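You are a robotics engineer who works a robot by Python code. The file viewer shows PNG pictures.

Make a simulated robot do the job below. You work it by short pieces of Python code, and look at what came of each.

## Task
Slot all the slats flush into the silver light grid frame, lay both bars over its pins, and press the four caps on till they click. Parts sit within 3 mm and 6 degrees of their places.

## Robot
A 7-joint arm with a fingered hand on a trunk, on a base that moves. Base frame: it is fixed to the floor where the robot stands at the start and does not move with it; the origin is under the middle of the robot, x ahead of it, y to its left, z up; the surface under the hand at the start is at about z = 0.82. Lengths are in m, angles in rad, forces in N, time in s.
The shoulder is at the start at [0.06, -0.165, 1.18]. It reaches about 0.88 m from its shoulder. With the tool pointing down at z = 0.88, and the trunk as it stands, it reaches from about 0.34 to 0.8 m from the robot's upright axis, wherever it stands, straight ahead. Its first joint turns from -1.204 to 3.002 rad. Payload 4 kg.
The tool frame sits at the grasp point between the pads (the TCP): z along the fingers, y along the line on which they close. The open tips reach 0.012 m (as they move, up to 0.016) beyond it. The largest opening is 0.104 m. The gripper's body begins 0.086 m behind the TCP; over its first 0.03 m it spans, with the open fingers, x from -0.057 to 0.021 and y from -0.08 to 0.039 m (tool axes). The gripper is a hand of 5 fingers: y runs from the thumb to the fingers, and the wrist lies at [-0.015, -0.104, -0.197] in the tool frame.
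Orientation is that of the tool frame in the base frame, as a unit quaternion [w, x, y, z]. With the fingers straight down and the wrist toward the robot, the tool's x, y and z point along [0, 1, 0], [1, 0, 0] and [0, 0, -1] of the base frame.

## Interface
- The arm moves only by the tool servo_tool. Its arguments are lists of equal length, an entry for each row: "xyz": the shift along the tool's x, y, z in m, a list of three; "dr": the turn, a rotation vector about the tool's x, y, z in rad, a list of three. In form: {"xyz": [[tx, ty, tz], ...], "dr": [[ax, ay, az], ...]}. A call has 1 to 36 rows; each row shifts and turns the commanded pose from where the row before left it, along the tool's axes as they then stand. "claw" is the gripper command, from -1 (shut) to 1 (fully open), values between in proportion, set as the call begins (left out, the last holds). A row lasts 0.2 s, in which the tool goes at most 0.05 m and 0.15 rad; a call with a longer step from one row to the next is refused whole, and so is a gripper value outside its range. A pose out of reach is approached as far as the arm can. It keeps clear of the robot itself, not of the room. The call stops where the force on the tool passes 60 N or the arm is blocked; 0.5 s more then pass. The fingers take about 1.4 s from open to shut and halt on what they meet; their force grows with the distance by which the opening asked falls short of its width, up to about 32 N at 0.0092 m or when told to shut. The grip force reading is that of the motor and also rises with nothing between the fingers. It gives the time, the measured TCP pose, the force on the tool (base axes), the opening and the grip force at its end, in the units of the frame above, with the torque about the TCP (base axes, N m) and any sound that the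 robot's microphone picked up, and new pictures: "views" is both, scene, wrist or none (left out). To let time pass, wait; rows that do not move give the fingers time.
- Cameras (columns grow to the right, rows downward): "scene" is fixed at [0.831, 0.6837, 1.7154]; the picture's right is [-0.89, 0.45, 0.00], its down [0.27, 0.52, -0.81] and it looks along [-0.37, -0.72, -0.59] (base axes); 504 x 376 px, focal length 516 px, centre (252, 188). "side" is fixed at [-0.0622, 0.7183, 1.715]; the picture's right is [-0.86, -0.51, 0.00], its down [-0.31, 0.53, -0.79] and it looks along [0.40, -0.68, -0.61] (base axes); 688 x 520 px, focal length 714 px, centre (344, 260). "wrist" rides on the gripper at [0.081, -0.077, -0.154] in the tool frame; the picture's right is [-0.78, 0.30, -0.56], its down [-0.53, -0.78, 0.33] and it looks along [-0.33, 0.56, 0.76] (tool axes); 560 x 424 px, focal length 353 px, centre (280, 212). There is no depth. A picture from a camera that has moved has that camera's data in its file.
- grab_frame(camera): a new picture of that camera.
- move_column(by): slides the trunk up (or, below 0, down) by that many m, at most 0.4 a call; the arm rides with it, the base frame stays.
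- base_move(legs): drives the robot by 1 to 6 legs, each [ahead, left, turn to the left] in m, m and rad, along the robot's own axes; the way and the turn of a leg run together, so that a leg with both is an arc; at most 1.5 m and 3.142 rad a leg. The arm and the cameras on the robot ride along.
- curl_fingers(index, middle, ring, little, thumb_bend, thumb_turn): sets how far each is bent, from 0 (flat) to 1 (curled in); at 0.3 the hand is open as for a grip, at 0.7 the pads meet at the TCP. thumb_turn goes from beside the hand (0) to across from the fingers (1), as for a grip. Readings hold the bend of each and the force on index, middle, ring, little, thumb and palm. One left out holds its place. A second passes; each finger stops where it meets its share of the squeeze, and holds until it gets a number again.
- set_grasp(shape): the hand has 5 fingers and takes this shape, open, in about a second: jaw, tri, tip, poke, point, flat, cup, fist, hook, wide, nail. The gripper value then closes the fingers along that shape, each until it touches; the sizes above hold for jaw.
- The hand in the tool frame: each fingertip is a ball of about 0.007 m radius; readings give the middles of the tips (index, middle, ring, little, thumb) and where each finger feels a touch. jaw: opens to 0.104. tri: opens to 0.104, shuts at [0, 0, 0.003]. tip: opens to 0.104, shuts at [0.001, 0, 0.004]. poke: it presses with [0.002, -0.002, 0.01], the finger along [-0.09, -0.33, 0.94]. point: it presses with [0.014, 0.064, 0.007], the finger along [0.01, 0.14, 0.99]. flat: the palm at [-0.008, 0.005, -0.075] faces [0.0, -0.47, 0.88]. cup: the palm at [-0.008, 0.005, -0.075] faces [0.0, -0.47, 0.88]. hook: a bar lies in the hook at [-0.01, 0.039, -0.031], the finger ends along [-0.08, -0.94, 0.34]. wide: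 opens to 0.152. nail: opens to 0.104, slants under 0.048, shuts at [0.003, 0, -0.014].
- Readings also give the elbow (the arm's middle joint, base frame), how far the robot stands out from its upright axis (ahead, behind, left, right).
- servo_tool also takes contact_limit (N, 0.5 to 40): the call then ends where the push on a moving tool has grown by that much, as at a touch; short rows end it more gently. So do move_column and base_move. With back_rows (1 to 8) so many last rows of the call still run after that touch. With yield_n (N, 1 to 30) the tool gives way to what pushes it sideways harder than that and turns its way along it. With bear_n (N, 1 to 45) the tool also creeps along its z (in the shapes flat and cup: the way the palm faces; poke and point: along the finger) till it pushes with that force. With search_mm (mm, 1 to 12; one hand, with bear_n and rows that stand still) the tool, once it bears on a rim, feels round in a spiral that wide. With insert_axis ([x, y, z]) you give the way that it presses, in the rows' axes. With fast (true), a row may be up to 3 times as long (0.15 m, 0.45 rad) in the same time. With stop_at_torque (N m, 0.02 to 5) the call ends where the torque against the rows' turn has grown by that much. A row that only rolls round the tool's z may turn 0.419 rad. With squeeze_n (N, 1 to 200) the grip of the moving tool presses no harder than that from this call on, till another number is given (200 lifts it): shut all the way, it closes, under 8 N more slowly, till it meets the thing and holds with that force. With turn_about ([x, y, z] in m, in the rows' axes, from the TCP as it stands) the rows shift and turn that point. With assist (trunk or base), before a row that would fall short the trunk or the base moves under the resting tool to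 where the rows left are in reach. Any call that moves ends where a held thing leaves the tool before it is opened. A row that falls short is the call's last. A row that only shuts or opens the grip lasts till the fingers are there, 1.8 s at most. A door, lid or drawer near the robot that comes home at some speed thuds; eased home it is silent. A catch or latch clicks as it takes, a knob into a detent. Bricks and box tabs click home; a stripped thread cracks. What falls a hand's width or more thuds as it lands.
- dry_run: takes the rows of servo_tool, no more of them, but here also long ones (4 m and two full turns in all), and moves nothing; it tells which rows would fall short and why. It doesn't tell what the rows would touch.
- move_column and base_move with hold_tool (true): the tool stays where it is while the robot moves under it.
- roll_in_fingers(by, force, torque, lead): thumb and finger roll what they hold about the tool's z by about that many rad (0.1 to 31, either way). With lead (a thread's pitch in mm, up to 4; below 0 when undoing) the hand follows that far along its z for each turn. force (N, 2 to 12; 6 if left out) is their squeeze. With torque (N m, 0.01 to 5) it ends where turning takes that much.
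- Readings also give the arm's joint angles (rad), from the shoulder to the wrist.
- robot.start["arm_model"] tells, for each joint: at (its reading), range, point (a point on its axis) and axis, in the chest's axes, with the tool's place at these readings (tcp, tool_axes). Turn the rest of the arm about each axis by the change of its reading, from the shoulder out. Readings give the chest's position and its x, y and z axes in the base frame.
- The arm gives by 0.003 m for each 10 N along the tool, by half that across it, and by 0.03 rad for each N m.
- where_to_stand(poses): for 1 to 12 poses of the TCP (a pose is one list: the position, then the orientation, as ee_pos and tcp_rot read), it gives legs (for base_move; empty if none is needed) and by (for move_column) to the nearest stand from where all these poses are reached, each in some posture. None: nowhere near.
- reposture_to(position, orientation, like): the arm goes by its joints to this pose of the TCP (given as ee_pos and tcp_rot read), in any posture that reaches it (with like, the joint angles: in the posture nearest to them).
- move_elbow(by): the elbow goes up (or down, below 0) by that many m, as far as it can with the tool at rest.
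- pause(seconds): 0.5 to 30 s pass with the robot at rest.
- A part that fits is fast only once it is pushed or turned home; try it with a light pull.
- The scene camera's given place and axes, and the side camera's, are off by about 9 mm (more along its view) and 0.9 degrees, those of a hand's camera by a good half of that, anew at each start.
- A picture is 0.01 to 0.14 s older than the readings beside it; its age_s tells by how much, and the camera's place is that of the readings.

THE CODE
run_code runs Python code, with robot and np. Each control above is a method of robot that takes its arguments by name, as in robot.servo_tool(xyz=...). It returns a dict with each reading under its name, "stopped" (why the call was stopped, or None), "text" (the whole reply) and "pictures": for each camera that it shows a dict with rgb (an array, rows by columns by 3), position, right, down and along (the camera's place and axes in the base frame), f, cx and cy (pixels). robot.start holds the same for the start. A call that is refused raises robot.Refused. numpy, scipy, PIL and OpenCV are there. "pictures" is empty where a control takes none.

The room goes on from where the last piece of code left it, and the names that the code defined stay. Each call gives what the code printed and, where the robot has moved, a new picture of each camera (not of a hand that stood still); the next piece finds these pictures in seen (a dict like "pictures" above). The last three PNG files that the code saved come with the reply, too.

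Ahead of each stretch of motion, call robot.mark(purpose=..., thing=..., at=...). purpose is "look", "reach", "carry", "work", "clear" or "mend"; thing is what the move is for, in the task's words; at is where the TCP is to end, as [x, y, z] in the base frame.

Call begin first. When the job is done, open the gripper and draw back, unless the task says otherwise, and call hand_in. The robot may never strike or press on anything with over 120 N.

Request:
begin()

```text
The code runs in /workdir/runs/start0.
time: 0.0
ee_pos: [0.4481, -0.122, 1.1236]
tcp_rot: [0.001, 0.707, 0.707, 0.0]
force: [-0.3, -0.4, 0.0]
wrist_torque: [0.02, -0.01, 0.01]
grip_width: 0.1034
grip_force: 0.2
shape: jaw
bend: [0.3, 0.3, 0.3, 0.3, 0.3, 0.97]
finger forces: [0.0, 0.0, 0.0, 0.0, 0.0, 0.1]
fingertips: [[0.0063, 0.058, 0.0023], [-0.0118, 0.0589, 0.0049], [-0.0274, 0.0586, -0.0003], [-0.0432, 0.0573, -0.019], [0.0, -0.0589, 0.001]]
joint angles: [1.405, 0.826, -0.843, 2.271, -1.943, 1.943, -1.967]
elbow: [0.2995, -0.4036, 1.1531]
trunk travel left (down, up): [-0.675, 0.235]
robot x, y, heading: [0.0027, -0.0001, 0.001]
stands out: [0.524, 0.24, 0.24, 0.485]
chest position: [0.0024, -0.0027, 1.1796]
chest axes: [[1.0, 0.0, -0.0022], [0.0, 1.0, 0.0026], [0.0022, -0.0026, 1.0]]
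at 0 s; pictures: scene, wrist, side
```

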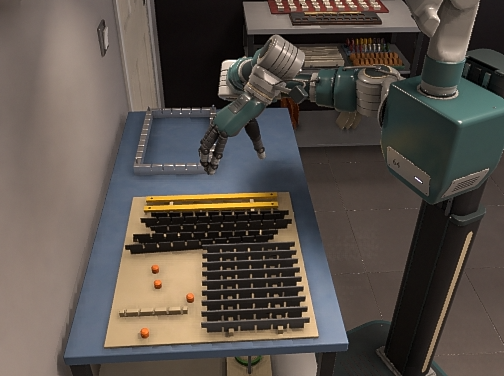

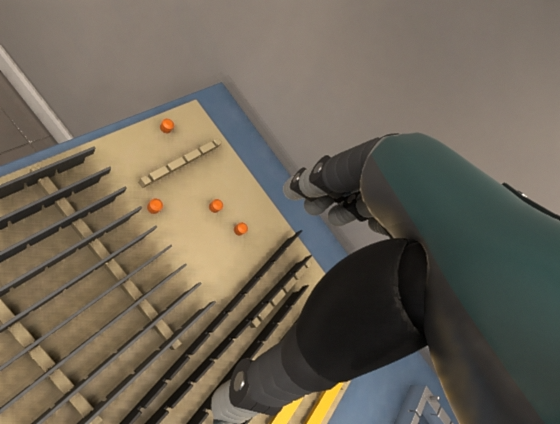

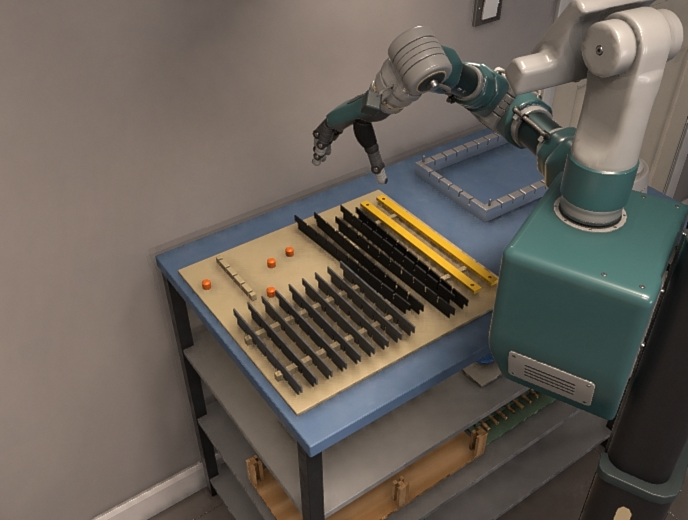

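```python
import numpy as np, cv2, os, json
from PIL import Image
print(os.getcwd(), os.listdir('.'))
print({k:(v if k not in('pictures','text') else None) for k,v in robot.start.items()})
P0=robot.start['pictures']
for k,p in P0.items():
    print(k,{a:b for a,b in p.items() if a!='rgb'})
def crop(p,x0,y0,x1,y1,s,name):
    rgb=p['rgb'] if isinstance(p,dict) else p
    im=Image.fromarray(np.asarray(rgb).astype(np.uint8)).crop((x0,y0,x1,y1))
    im=im.resize((int((x1-x0)*s),int((y1-y0)*s)),Image.BICUBIC)
    im.save(name)
crop(P0['scene'],90,180,330,360,5,'a.png')
crop(P0['scene'],110,90,310,200,6,'b.png')
crop(P0['side'],170,120,560,420,3.5,'c.png')
```

```text
/workdir/runs/start0 ['now.json', '.link', '.new', '.mark', '.shown', 'printed.txt', 'pics']
{'stopped': None, 'text': None, 'time': 0.0, 'ee_pos': [0.4481, -0.122, 1.1236], 'tcp_rot': [0.001, 0.707, 0.707, 0.0], 'force': [-0.3, -0.4, 0.0], 'wrist_torque': [0.02, -0.01, 0.01], 'grip_width': 0.1034, 'grip_force': 0.2, 'shape': 'jaw', 'bend': [0.3, 0.3, 0.3, 0.3, 0.3, 0.97], 'finger forces': [0.0, 0.0, 0.0, 0.0, 0.0, 0.1], 'fingertips': [[0.0063, 0.058, 0.0023], [-0.0118, 0.0589, 0.0049], [-0.0274, 0.0586, -0.0003], [-0.0432, 0.0573, -0.019], [0.0, -0.0589, 0.001]], 'joint angles': [1.405, 0.826, -0.843, 2.271, -1.943, 1.943, -1.967], 'elbow': [0.2995, -0.4036, 1.1531], 'trunk travel left (down, up)': [-0.675, 0.235], 'robot x, y, heading': [0.0027, -0.0001, 0.001], 'stands out': [0.524, 0.24, 0.24, 0.485], 'chest position': [0.0024, -0.0027, 1.1796], 'chest axes': [[1.0, 0.0, -0.0022], [0.0, 1.0, 0.0026], [0.0022, -0.0026, 1.0]], 'pictures': None, 'arm_model': {'at': [1.40586, 0.82606, -0.84352, 2.2698, -1.94325, 1.94185, -1.96699], 'range': [[-1.15192, 2.96706], [-0.40143, 2.56563], [-2.56563, 2.56563], [0.03491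, 2.51327], [-2.86234, 2.86234], [-2.00713, 2.00713], [-3.00197, 3.00197]], 'point': [[0.0574, -0.0919, 0.0003], [0.0574, -0.1619, 0.0005], [0.1256, -0.2369, -0.0105], [0.2977, -0.4018, -0.0249], [0.3232, -0.3183, 0.0322], [0.3378, -0.1307, 0.1415], [0.371, -0.1309, 0.0977]], 'axis': [[0.0, -1.0, 0.0026], [-0.1621, -0.0026, -0.9868], [0.6688, -0.7356, -0.1079], [-0.3613, -0.4484, 0.8175], [0.067, 0.862, 0.5024], [-0.7348, 0.3833, -0.5596], [0.6047, -0.0036, -0.7964]], 'slides': [False, False, False, False, False, False, False], 'tcp': [0.4429, -0.1166, -0.0554], 'tool_axes': [[-0.0001, 1.0, -0.0045], [1.0, 0.0001, 0.0037], [0.0037, -0.0045, -1.0]]}}
scene {'position': array([0.831 , 0.6837, 1.7154]), 'right': array([-0.8914,  0.4532,  0.    ]), 'down': array([ 0.2665,  0.5242, -0.8088]), 'along': array([-0.3666, -0.721 , -0.588 ]), 'f': 516.5, 'cx': 252.0, 'cy': 188.0, 'age_s': 0.131}
wrist {'position': array([ 0.3706, -0.043 ,  1.2751]), 'right': array([ 0.2987, -0.7765,  0.5548]), 'down': array([-0.7763, -0.5358, -0.3321]), 'along': array([ 0.5552, -0.3315, -0.7629]), 'f': 353.0, 'cx': 280.0, 'cy': 212.0, 'age_s': 0.13}
side {'position': array([-0.0622,  0.7183,  1.715 ]), 'right': array([-0.8605, -0.5094,  0.    ]), 'down': array([-0.3133,  0.5292, -0.7885]), 'along': array([ 0.4017, -0.6786, -0.615 ]), 'f': 714.3, 'cx': 344.0, 'cy': 260.0, 'age_s': 0.11}
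at 0 s; pictures: a.png, b.png, c.png
```

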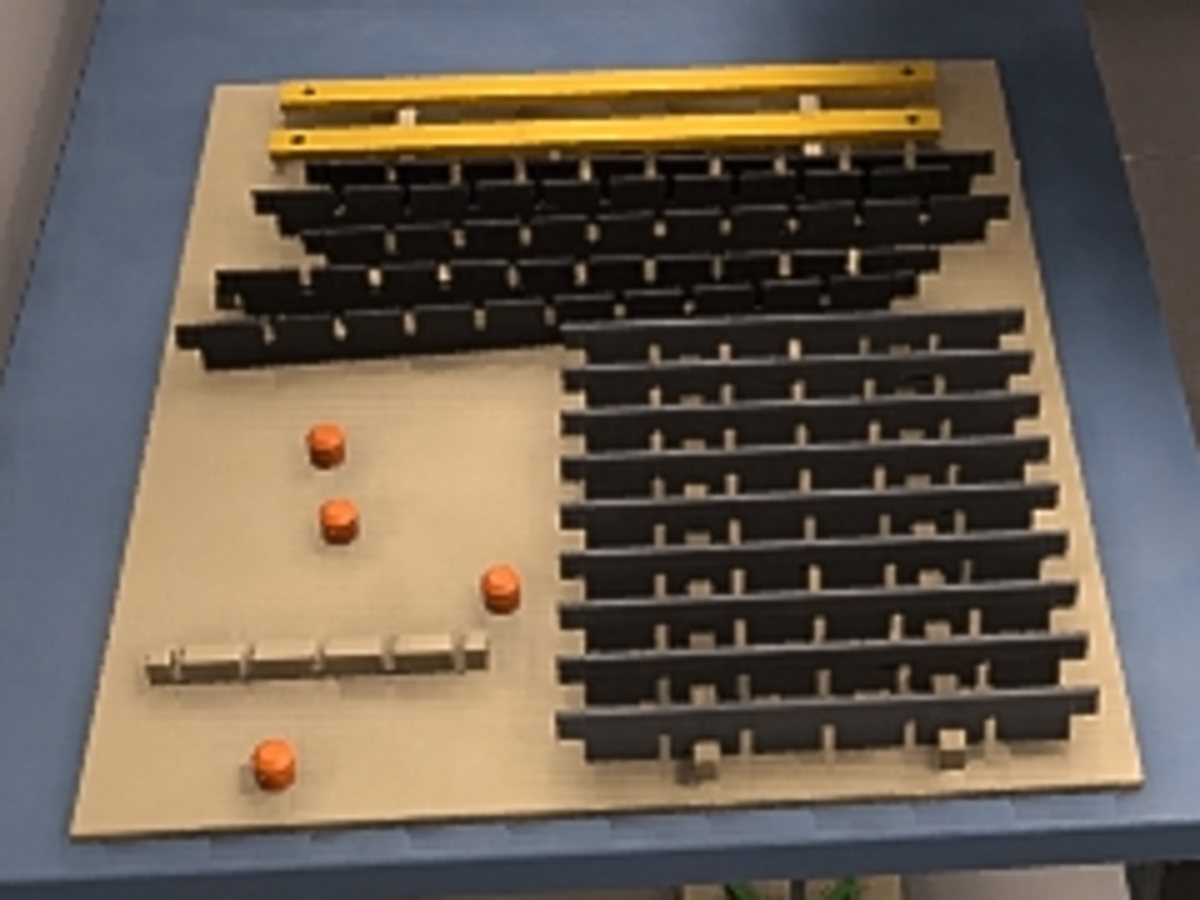

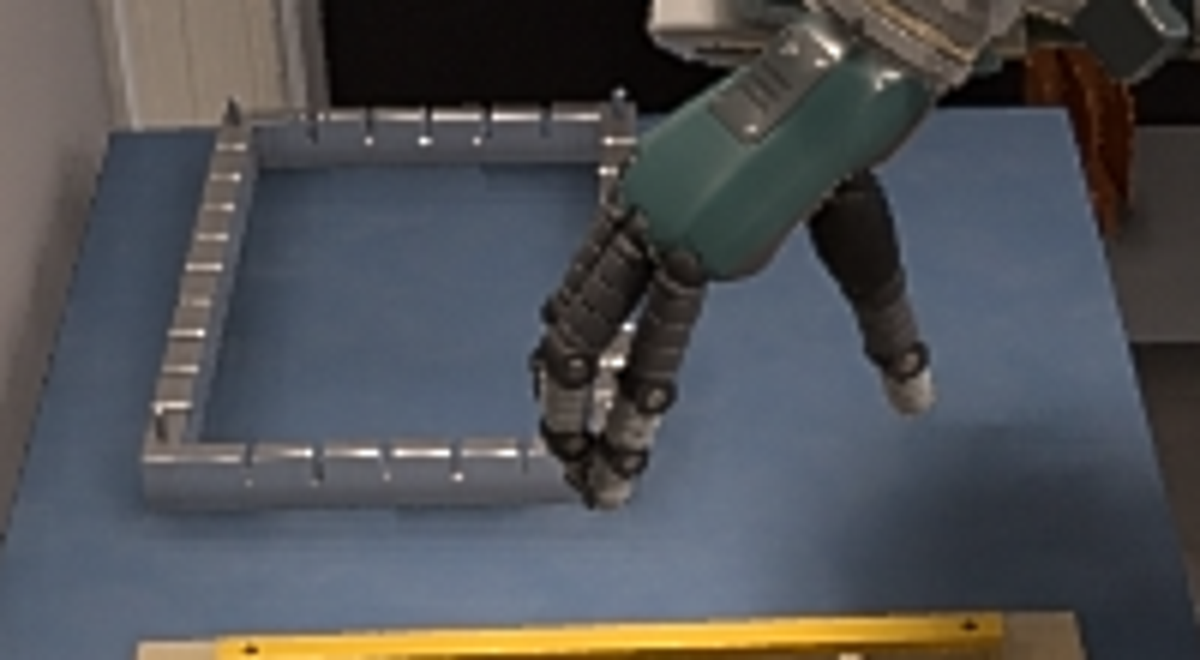

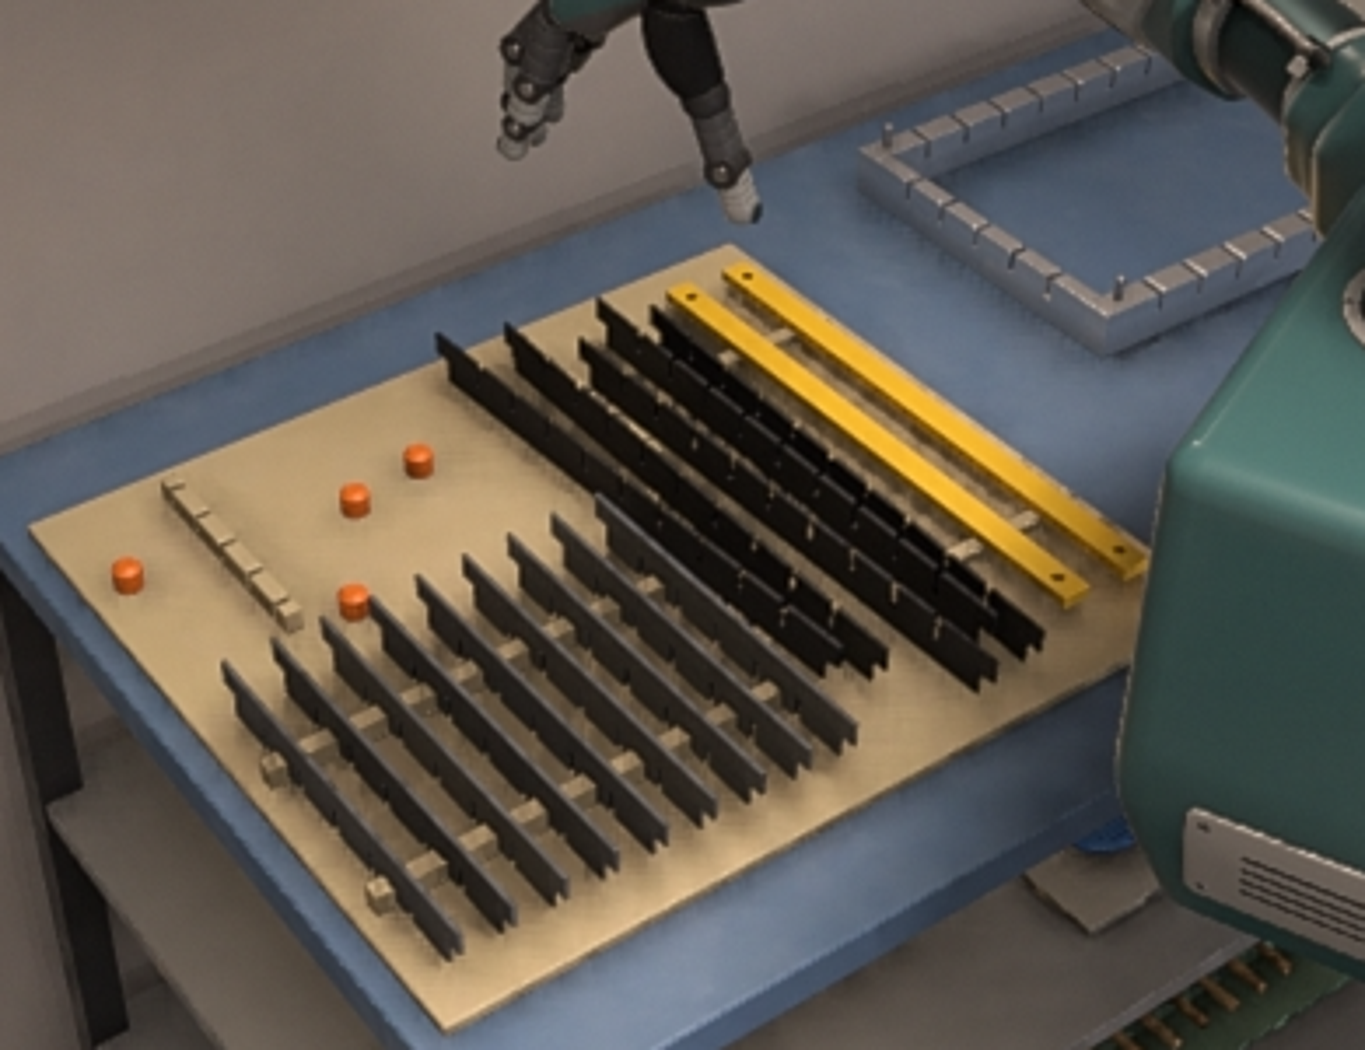

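```python
import time
from scipy.spatial.transform import Rotation as Rot
def grab(cam,n=1):
    acc=None
    for i in range(n):
        r=robot.grab_frame(camera=cam)
        p=r['pictures'][cam]
        a=np.asarray(p['rgb']).astype(np.float32)
        acc=a if acc is None else acc+a
    q=dict(p); q['rgb']=acc/n
    return q
t=time.time()
r=robot.grab_frame(camera='scene'); print(r.keys(), r['text'], time.time()-t)
S0={c:grab(c,8) for c in ['scene','side','wrist']}
print(time.time()-t)
def proj(p,X):
    X=np.asarray(X,float); d=X-p['position']
    z=d@p['along']
    return np.stack([p['cx']+p['f']*(d@p['right'])/z,p['cy']+p['f']*(d@p['down'])/z],-1)
def ray(p,u,v):
    d=p['along']+p['right']*(u-p['cx'])/p['f']+p['down']*(v-p['cy'])/p['f']
    return d/np.linalg.norm(d)
def onz(p,u,v,z):
    d=ray(p,u,v); return p['position']+d*(z-p['position'][2])/d[2]
def tri(obs):
    A=np.zeros((3,3));b=np.zeros(3)
    for p,u,v in obs:
        d=ray(p,u,v);M=np.eye(3)-np.outer(d,d);A+=M;b+=M@p['position']
    X=np.linalg.solve(A,b)
    return X,[np.round(proj(p,X)-[u,v],2) for p,u,v in obs]
def rect(p,x0,x1,y0,y1,z,res=0.001):
    # top view: picture up = +x, picture left = +y
    xs=np.arange(x1,x0,-res); ys=np.arange(y1,y0,-res)
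    X,Y=np.meshgrid(xs,ys,indexing='ij')
    uv=proj(p,np.stack([X,Y,np.full_like(X,z)],-1)).astype(np.float32)
    return cv2.remap(np.asarray(p['rgb']).astype(np.float32),uv[...,0]-0.5,uv[...,1]-0.5,cv2.INTER_CUBIC)
def save(a,name,g=1.0):
    a=np.clip(np.asarray(a,float),0,255)
    if g!=1.0: a=255*(a/255)**g
    Image.fromarray(a.astype(np.uint8)).save(name)
save(np.vstack([rect(S0['scene'],0.1,0.85,-0.75,0.5,0.83),rect(S0['side'],0.1,0.85,-0.75,0.5,0.83)]),'a.png',0.8)
crop(np.clip(S0['wrist']['rgb'],0,255),0,0,560,424,2.5,'b.png')
```

```text
dict_keys(['stopped', 'text', 'taken', 'pictures']) taken 1.146064281463623
17.47078847885132
at 0 s; pictures: a.png, b.png
```

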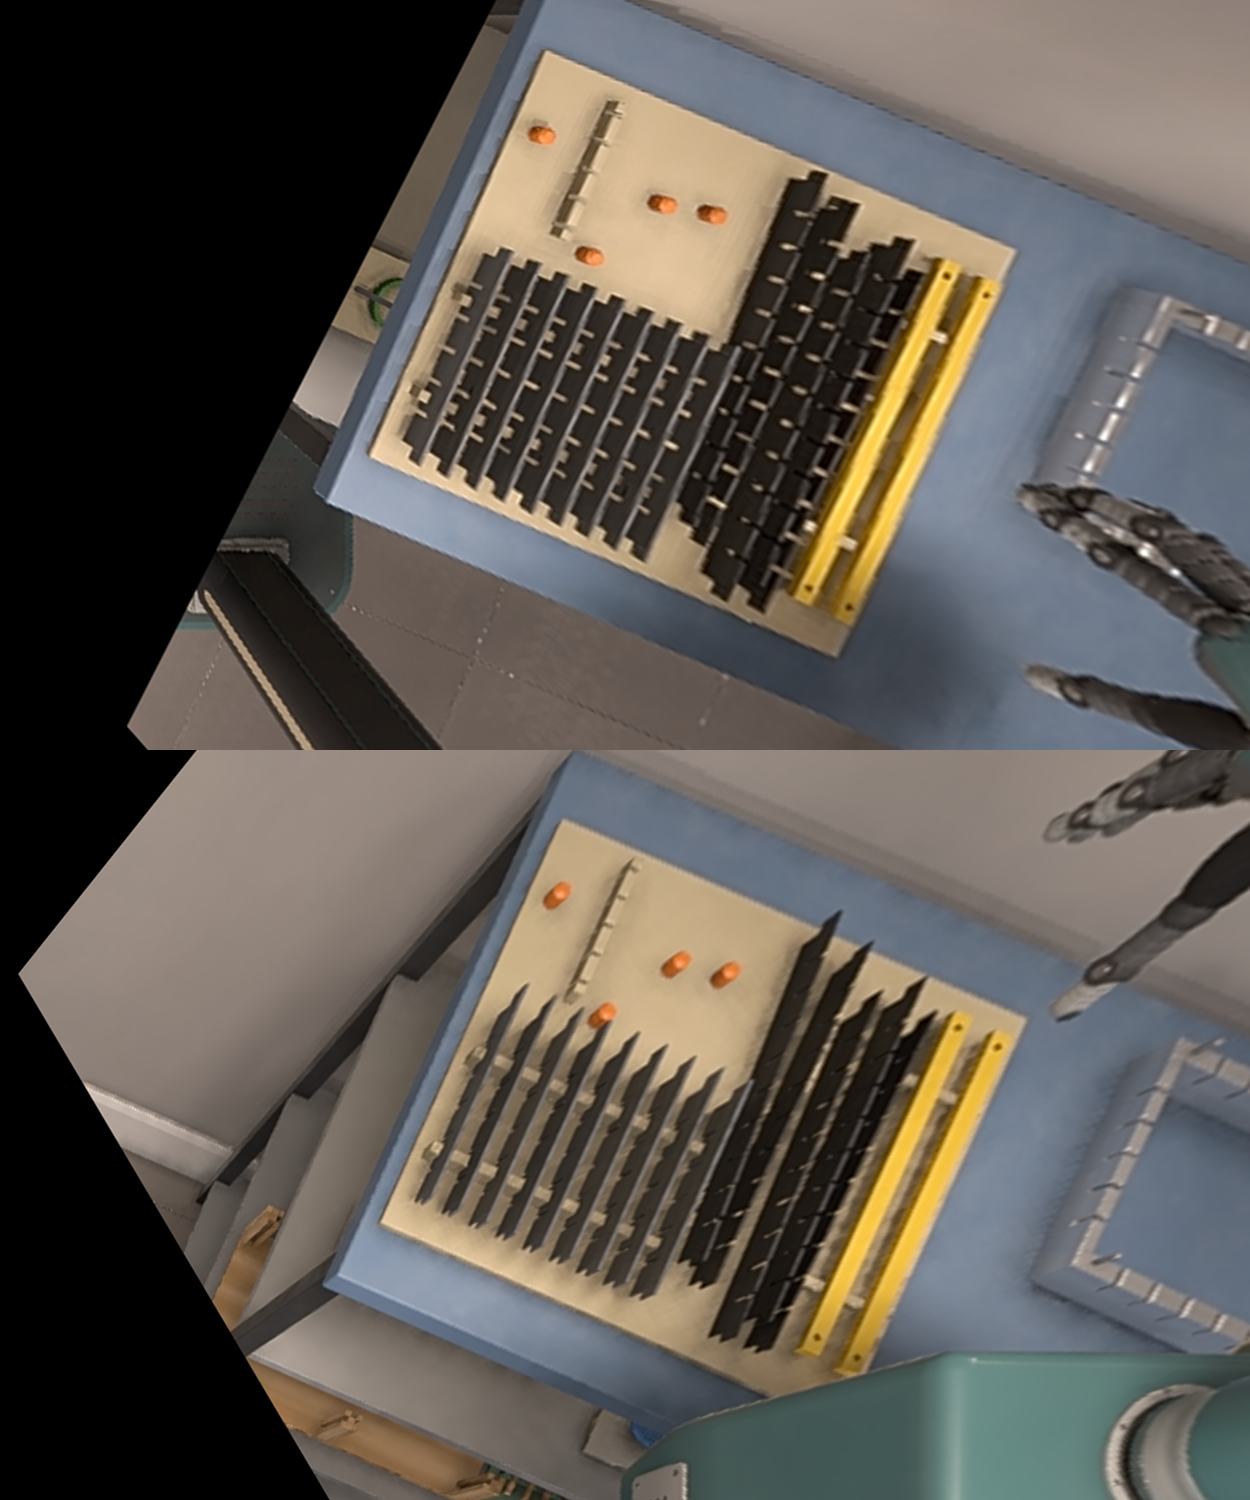

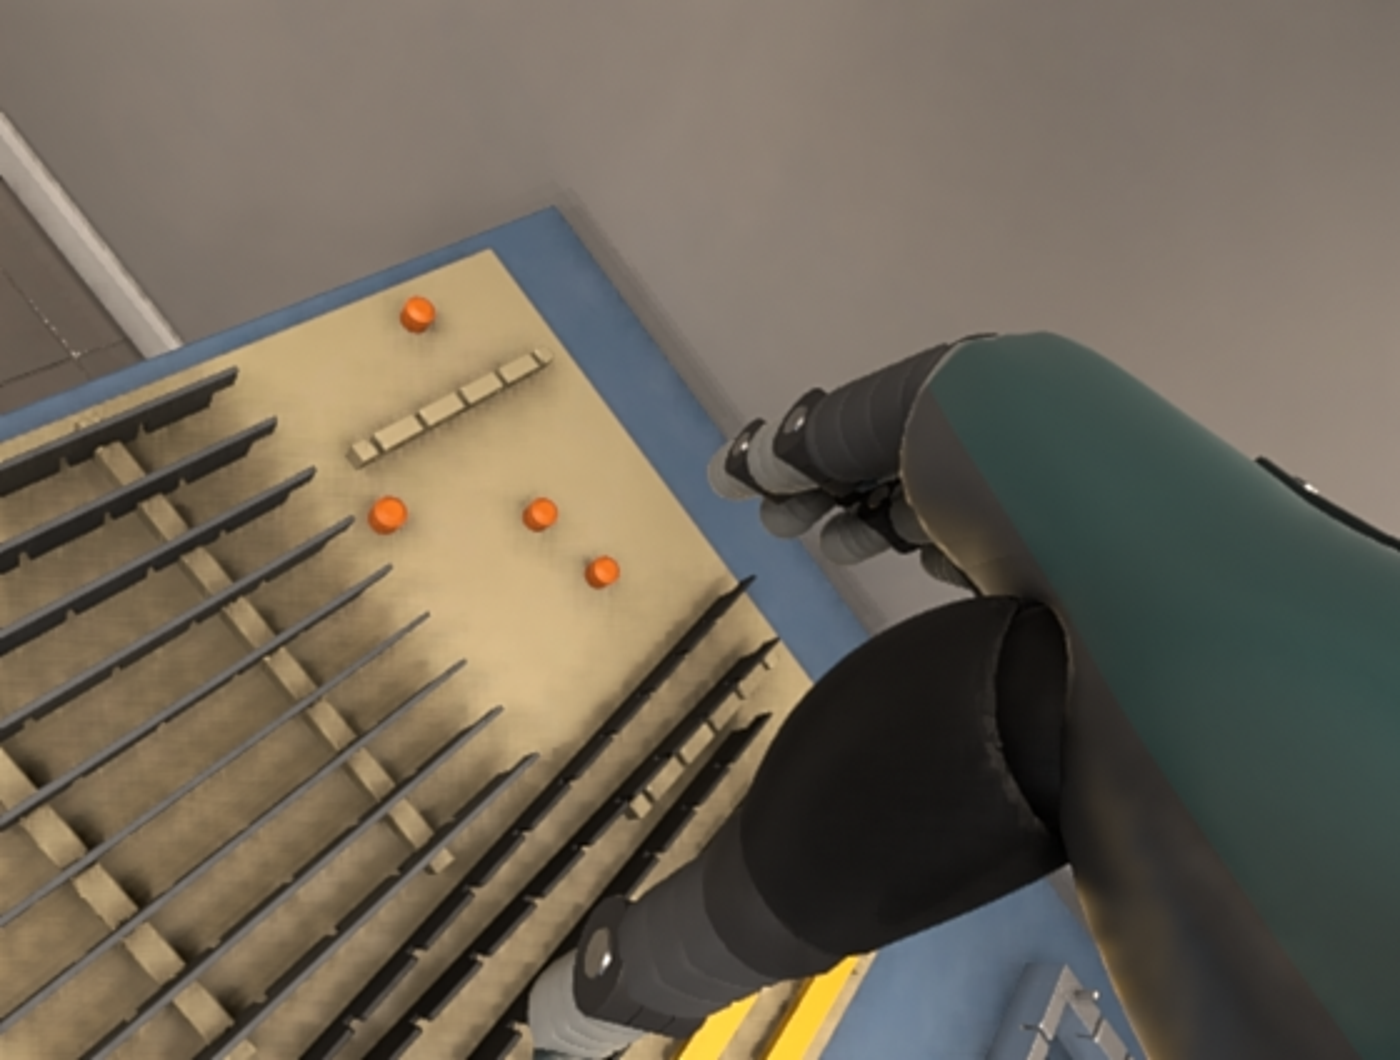

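```python
def zoom(p,x0,y0,x1,y1,s,name=None,g=1.0,grid=10,pts=None,lines=None):
    rgb=np.asarray(p['rgb'] if isinstance(p,dict) else p).astype(np.float32)
    W=int((x1-x0)*s);H=int((y1-y0)*s)
    U,V=np.meshgrid(x0+(np.arange(W)+0.5)/s,y0+(np.arange(H)+0.5)/s)
    a=cv2.remap(rgb,(U-0.5).astype(np.float32),(V-0.5).astype(np.float32),cv2.INTER_CUBIC)
    a=(255*(np.clip(a,0,255)/255)**g).astype(np.uint8).copy()
    if grid:
        for u in range(int(np.ceil(x0/grid))*grid,int(x1),grid):
            X=int((u-x0)*s); cv2.line(a,(X,0),(X,8),(255,255,0),1); cv2.putText(a,str(u),(X-10,20),0,0.35,(255,255,0),1)
        for v in range(int(np.ceil(y0/grid))*grid,int(y1),grid):
            Y=int((v-y0)*s); cv2.line(a,(0,Y),(8,Y),(255,255,0),1); cv2.putText(a,str(v),(10,Y+4),0,0.35,(255,255,0),1)
    if pts is not None:
        for u,v in pts:
            cv2.circle(a,(int(((u-x0)*s-0.5)*16),int(((v-y0)*s-0.5)*16)),32,(255,0,0),-1,cv2.LINE_AA,4)
    if lines is not None:
        for L in lines:
            col=(0,255,0)
            if isinstance(L,tuple): L,col=L
            L=np.asarray(L)
            q=np.clip(((L-[x0,y0])*s-0.5)*16,-1e6,1e6).astype(np.int32)
            cv2.polylines(a,[q],False,col,1,cv2.LINE_AA,4)
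    if name: Image.fromarray(a).save(name)
    return a
zoom(S0['scene'],120,185,300,260,8,'a.png',0.55)
zoom(S0['side'],285,185,505,325,6.5,'b.png',0.55)
zoom(S0['side'],405,120,565,230,8.5,'c.png',0.8)
```

```text
at 0 s; pictures: a.png, b.png, c.png
```

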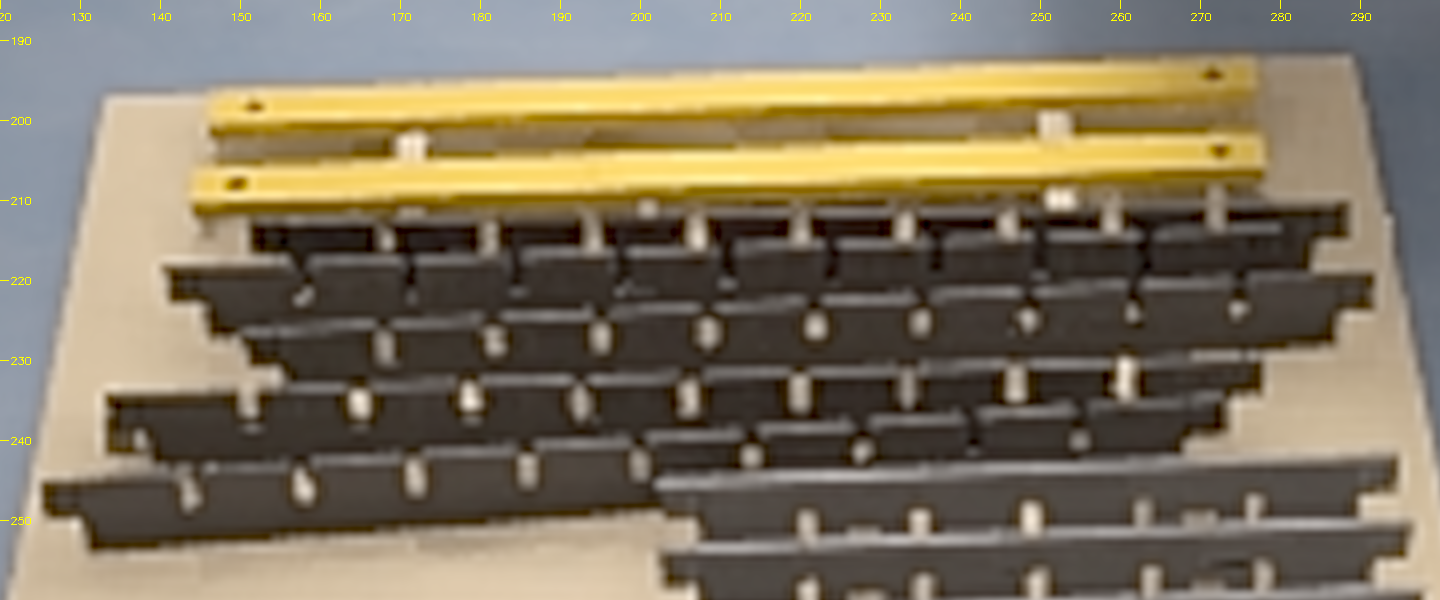

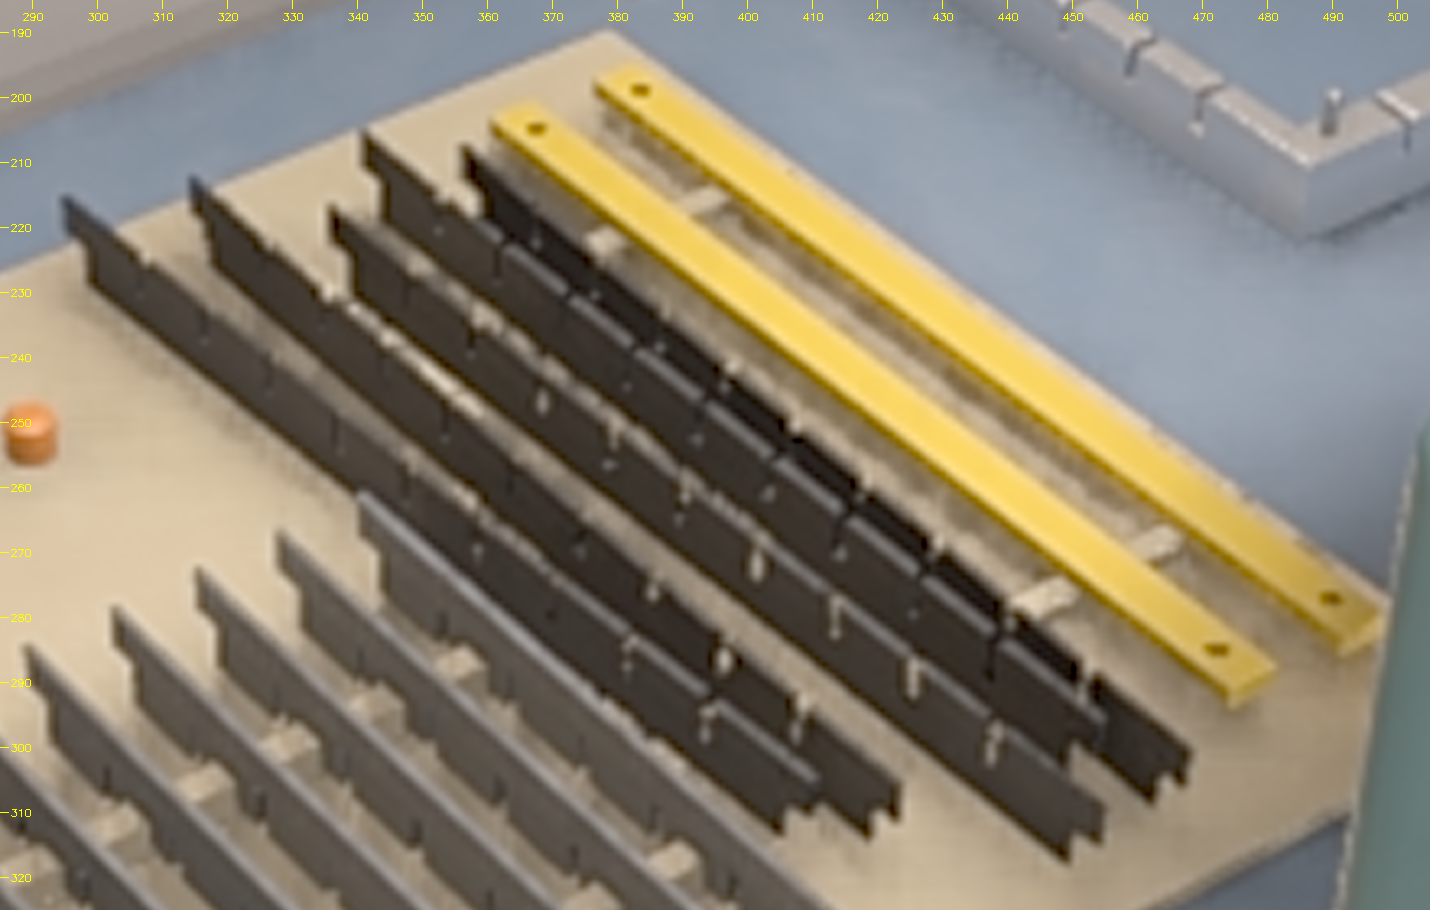

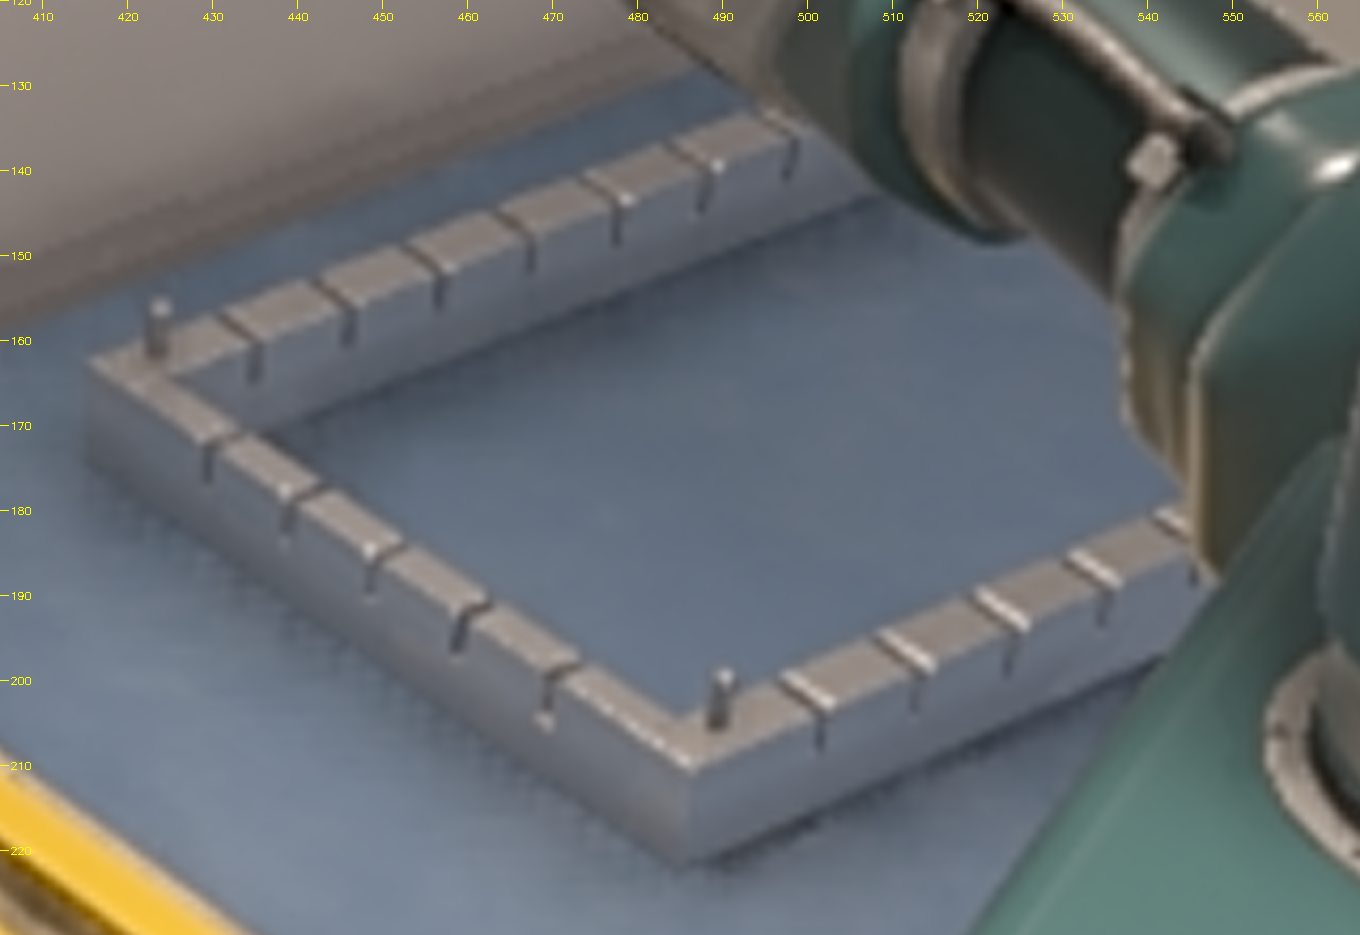

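```python
zoom(S0['scene'],95,235,330,360,6,'a.png',0.7)
zoom(S0['side'],170,235,430,425,5.5,'b.png',0.7)
zoom(S0['wrist'],60,85,330,360,5,'c.png',0.7)
```

```text
at 0 s; pictures: a.png, b.png, c.png
```

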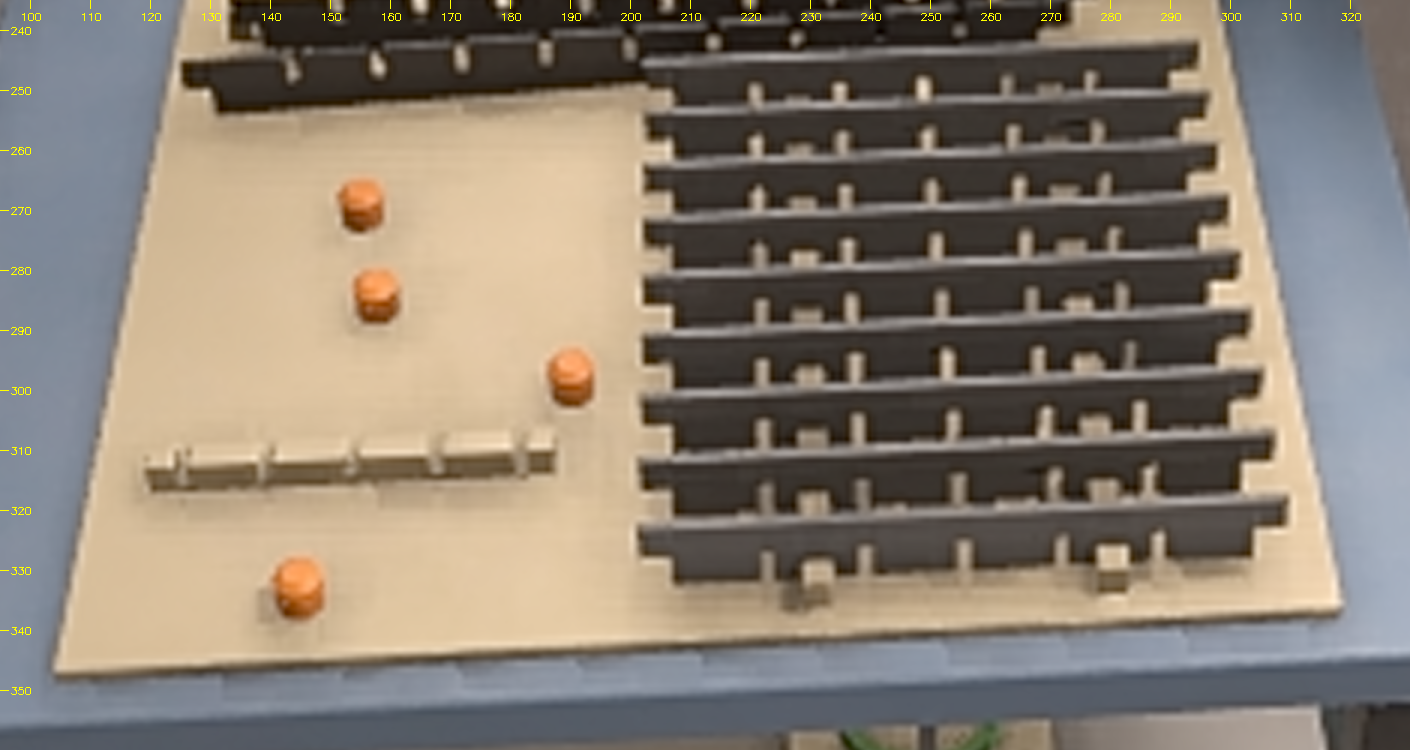

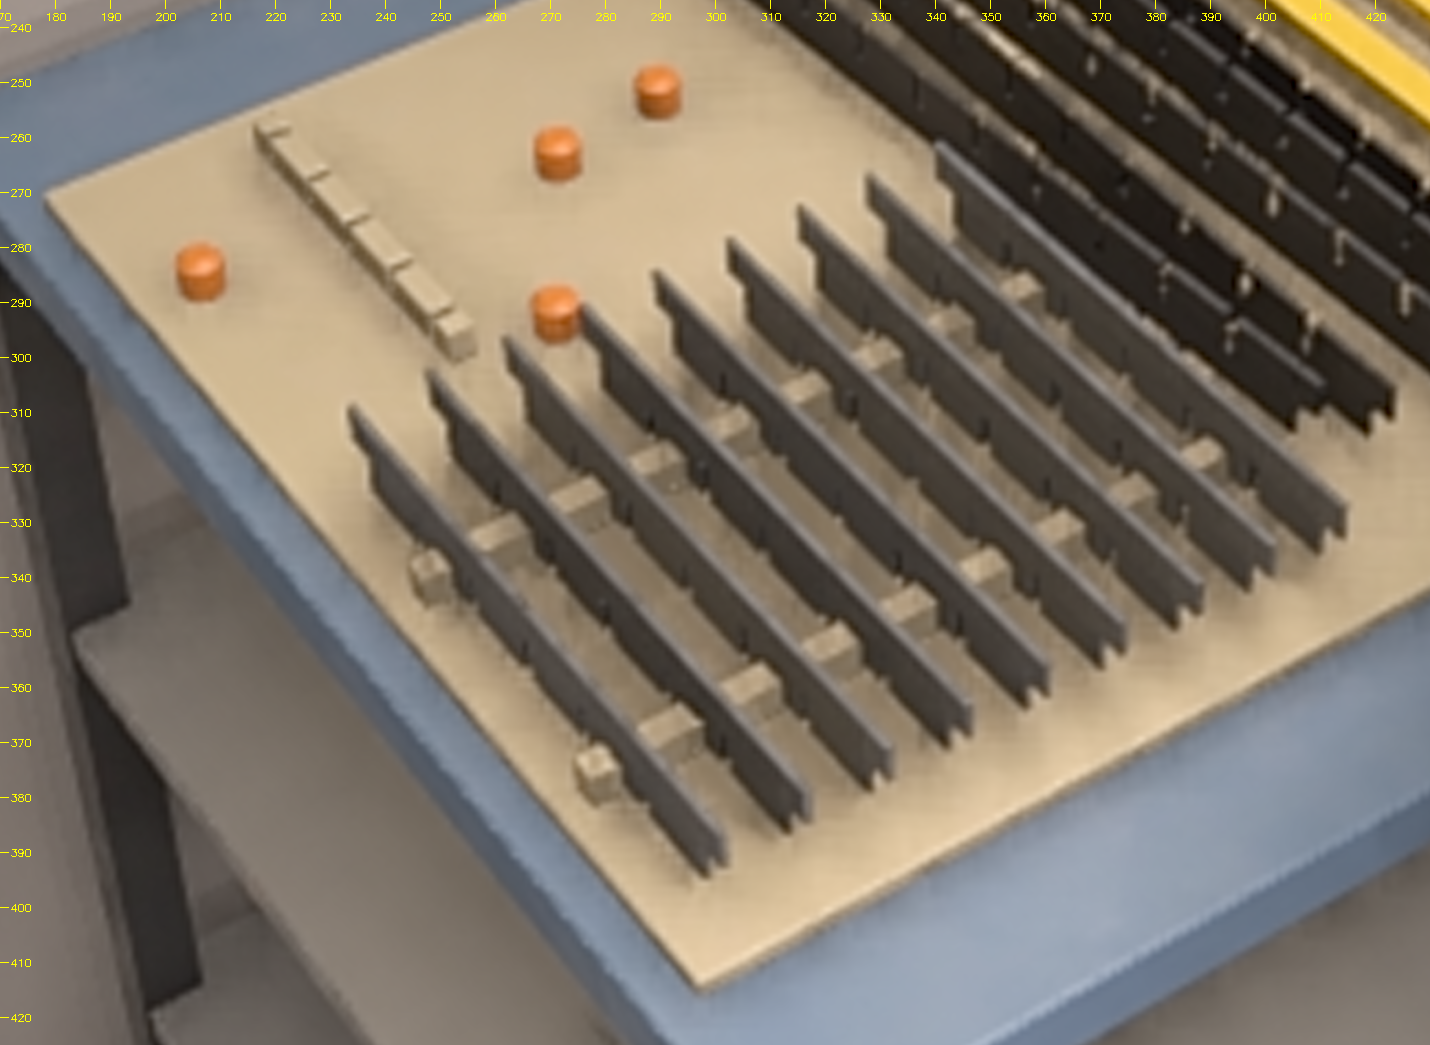

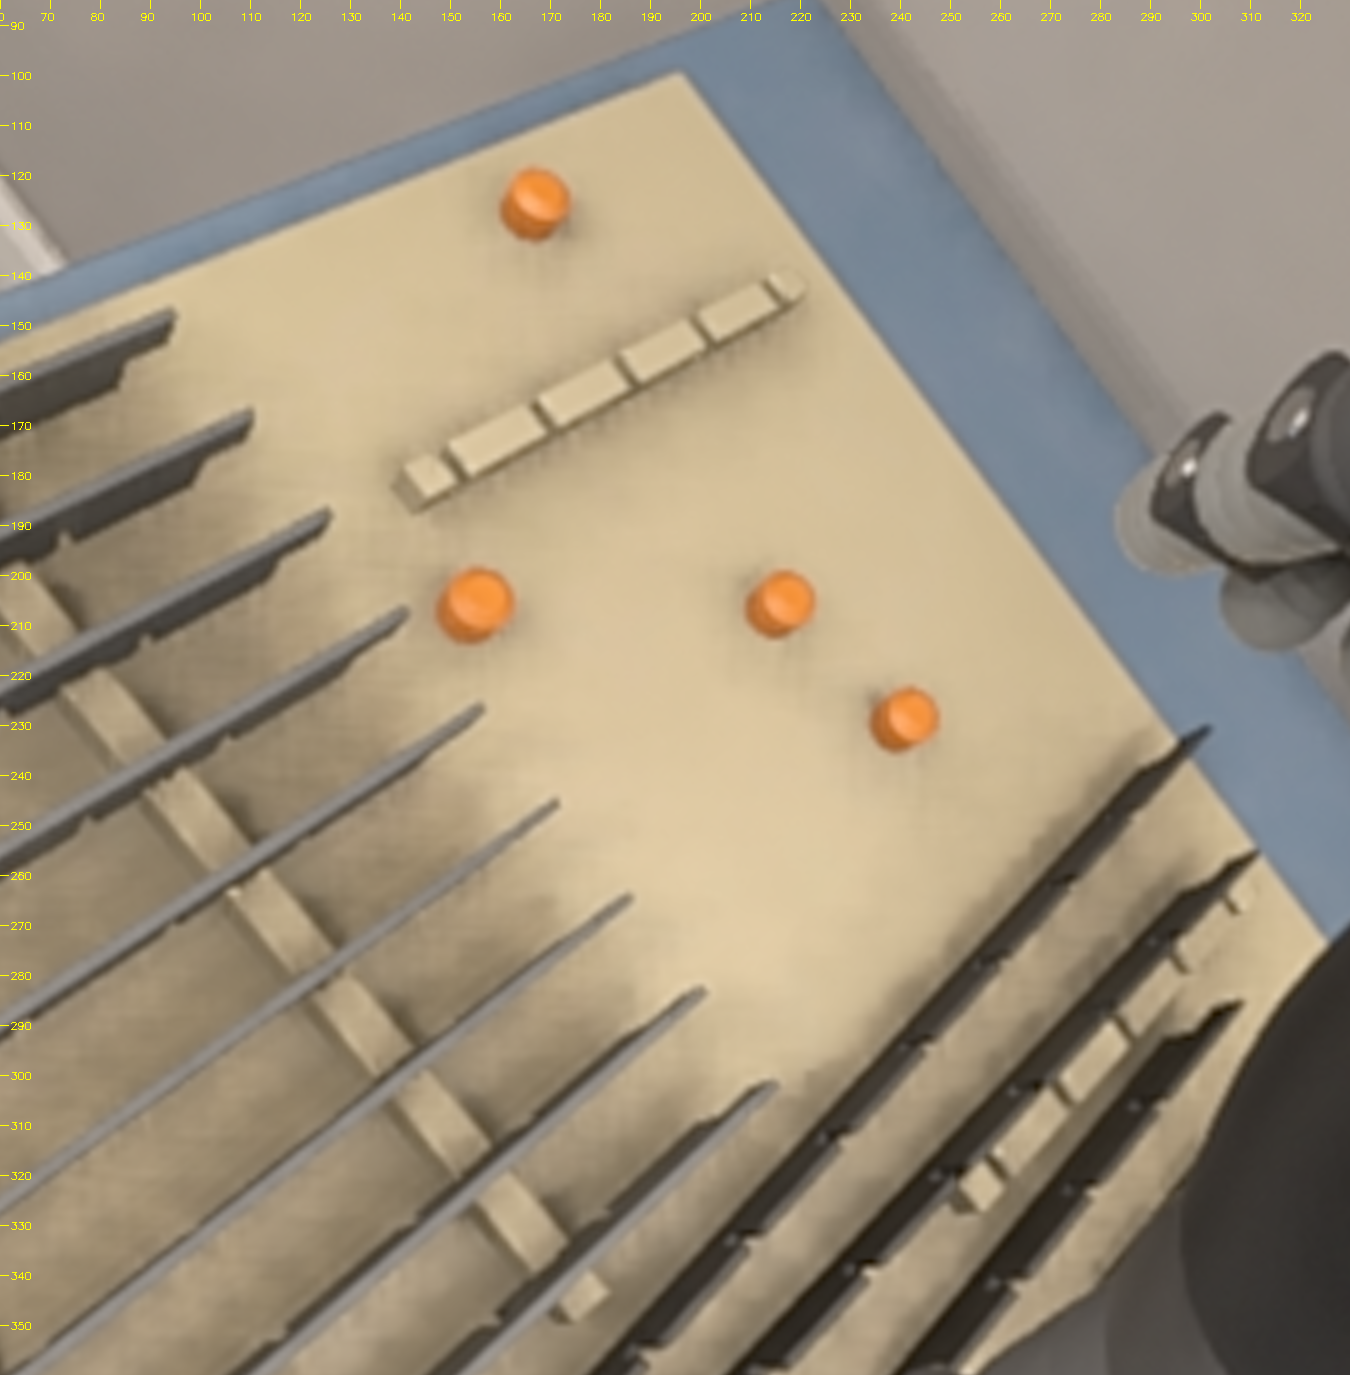

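```python
from scipy.optimize import least_squares
from scipy import ndimage as ndi
def Z(x0,y0,s): return lambda a,b:(x0+a/s,y0+b/s)
A=Z(95,235,6);B=Z(170,235,5.5);C=Z(60,85,5);A2=Z(120,185,8);B2=Z(285,185,6.5);B3=Z(405,120,8.5);A3=Z(110,90,6)
obs={}
def add(n,c,uv): obs.setdefault(n,{})[c]=uv
for i,q in enumerate([(638,528),(639,463),(640,399),(641,338),(642,279),(643,222),(644,167),(644,114),(643,61)]): add(f'S{i}f','scene',A(*q))
for i,q in enumerate([(1287,497),(1274,433),(1262,371),(1251,311),(1240,253),(1229,197),(1218,144),(1208,93),(1198,43)]): add(f'S{i}n','scene',A(*q))
for i,q in enumerate([(350,406),(429,370),(506,337),(581,303),(656,270),(729,238),(800,206),(869,174),(938,143)]): add(f'S{i}f','side',B(*q))
for i,q in enumerate([(725,843),(809,799),(891,755),(970,713),(1047,671),(1124,629),(1200,587),(1273,547),(1345,508)]): add(f'S{i}n','side',B(*q))
for i,q in enumerate([(175,313),(252,412),(330,512),(408,611),(484,708),(558,803),(632,899),(705,992),(777,1086)]): add(f'S{i}f','wrist',C(*q))
for i,q in enumerate([(1211,729),(1259,853),(1243,1003)]): add(f'L{i}f','wrist',C(*q))
for i,q in enumerate([(42,484),(107,398),(243,331),(165,269),(250,224)]): add(f'L{i}f','scene',A2(*q))
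for i,q in enumerate([(1226,395),(1261,352),(1372,274),(1281,227),(1349,204)]): add(f'L{i}n','scene',A2(*q))
for i,q in enumerate([(64,197),(193,178),(331,206),(364,130),(463,146)]): add(f'L{i}f','side',B2(*q))
for i,q in enumerate([(817,779),(900,790),(1103,810),(1104,718),(1190,754)]): add(f'L{i}n','side',B2(*q))
add('B0f','scene',A2(237,183));add('B0n','scene',A2(1220,151));add('B1f','scene',A2(253,106));add('B1n','scene',A2(1213,75))
add('B0f','side',B2(537,128));add('B0n','side',B2(1216,650));add('B1f','side',B2(641,90));add('B1n','side',B2(1331,597))
add('Tlf','scene',A(54,671));add('Tln','scene',A(1341,607));add('Trf','scene',A2(105,96))
add('Tlf','side',B(43,196));add('Tln','side',B(699,986));add('Trf','side',B2(608,29));add('Tlf','wrist',C(682,70))
def orange(p):
    a=p['rgb'];m=(a[...,0]-a[...,2]>95)&(a[...,0]>1.55*a[...,1])
    l,n=ndi.label(m);out=[]
    for i in range(1,n+1):
        yy,xx=np.nonzero(l==i)
        if len(xx)>25: out.append((xx.mean()+.5,yy.mean()+.5,len(xx)))
    return out
for c in S0: print(c,np.round(orange(S0[c]),1).tolist())
zoom(S0['scene'],125,95,230,185,12,'a.png',0.8)
zoom(S0['wrist'],380,360,480,424,10,'b.png',0.8)
```

```text
scene [[169.0, 200.5, 26.0], [155.5, 268.2, 40.0], [157.6, 283.4, 43.0], [190.5, 297.2, 47.0], [145.1, 332.7, 63.0]]
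side [[290.0, 251.3, 63.0], [271.6, 262.8, 71.0], [206.7, 284.3, 76.0], [271.0, 291.4, 64.0]]
wrist [[167.0, 125.8, 147.0], [155.1, 206.1, 175.0], [216.2, 205.8, 137.0], [241.0, 228.9, 129.0]]
at 0 s; pictures: a.png, b.png
```

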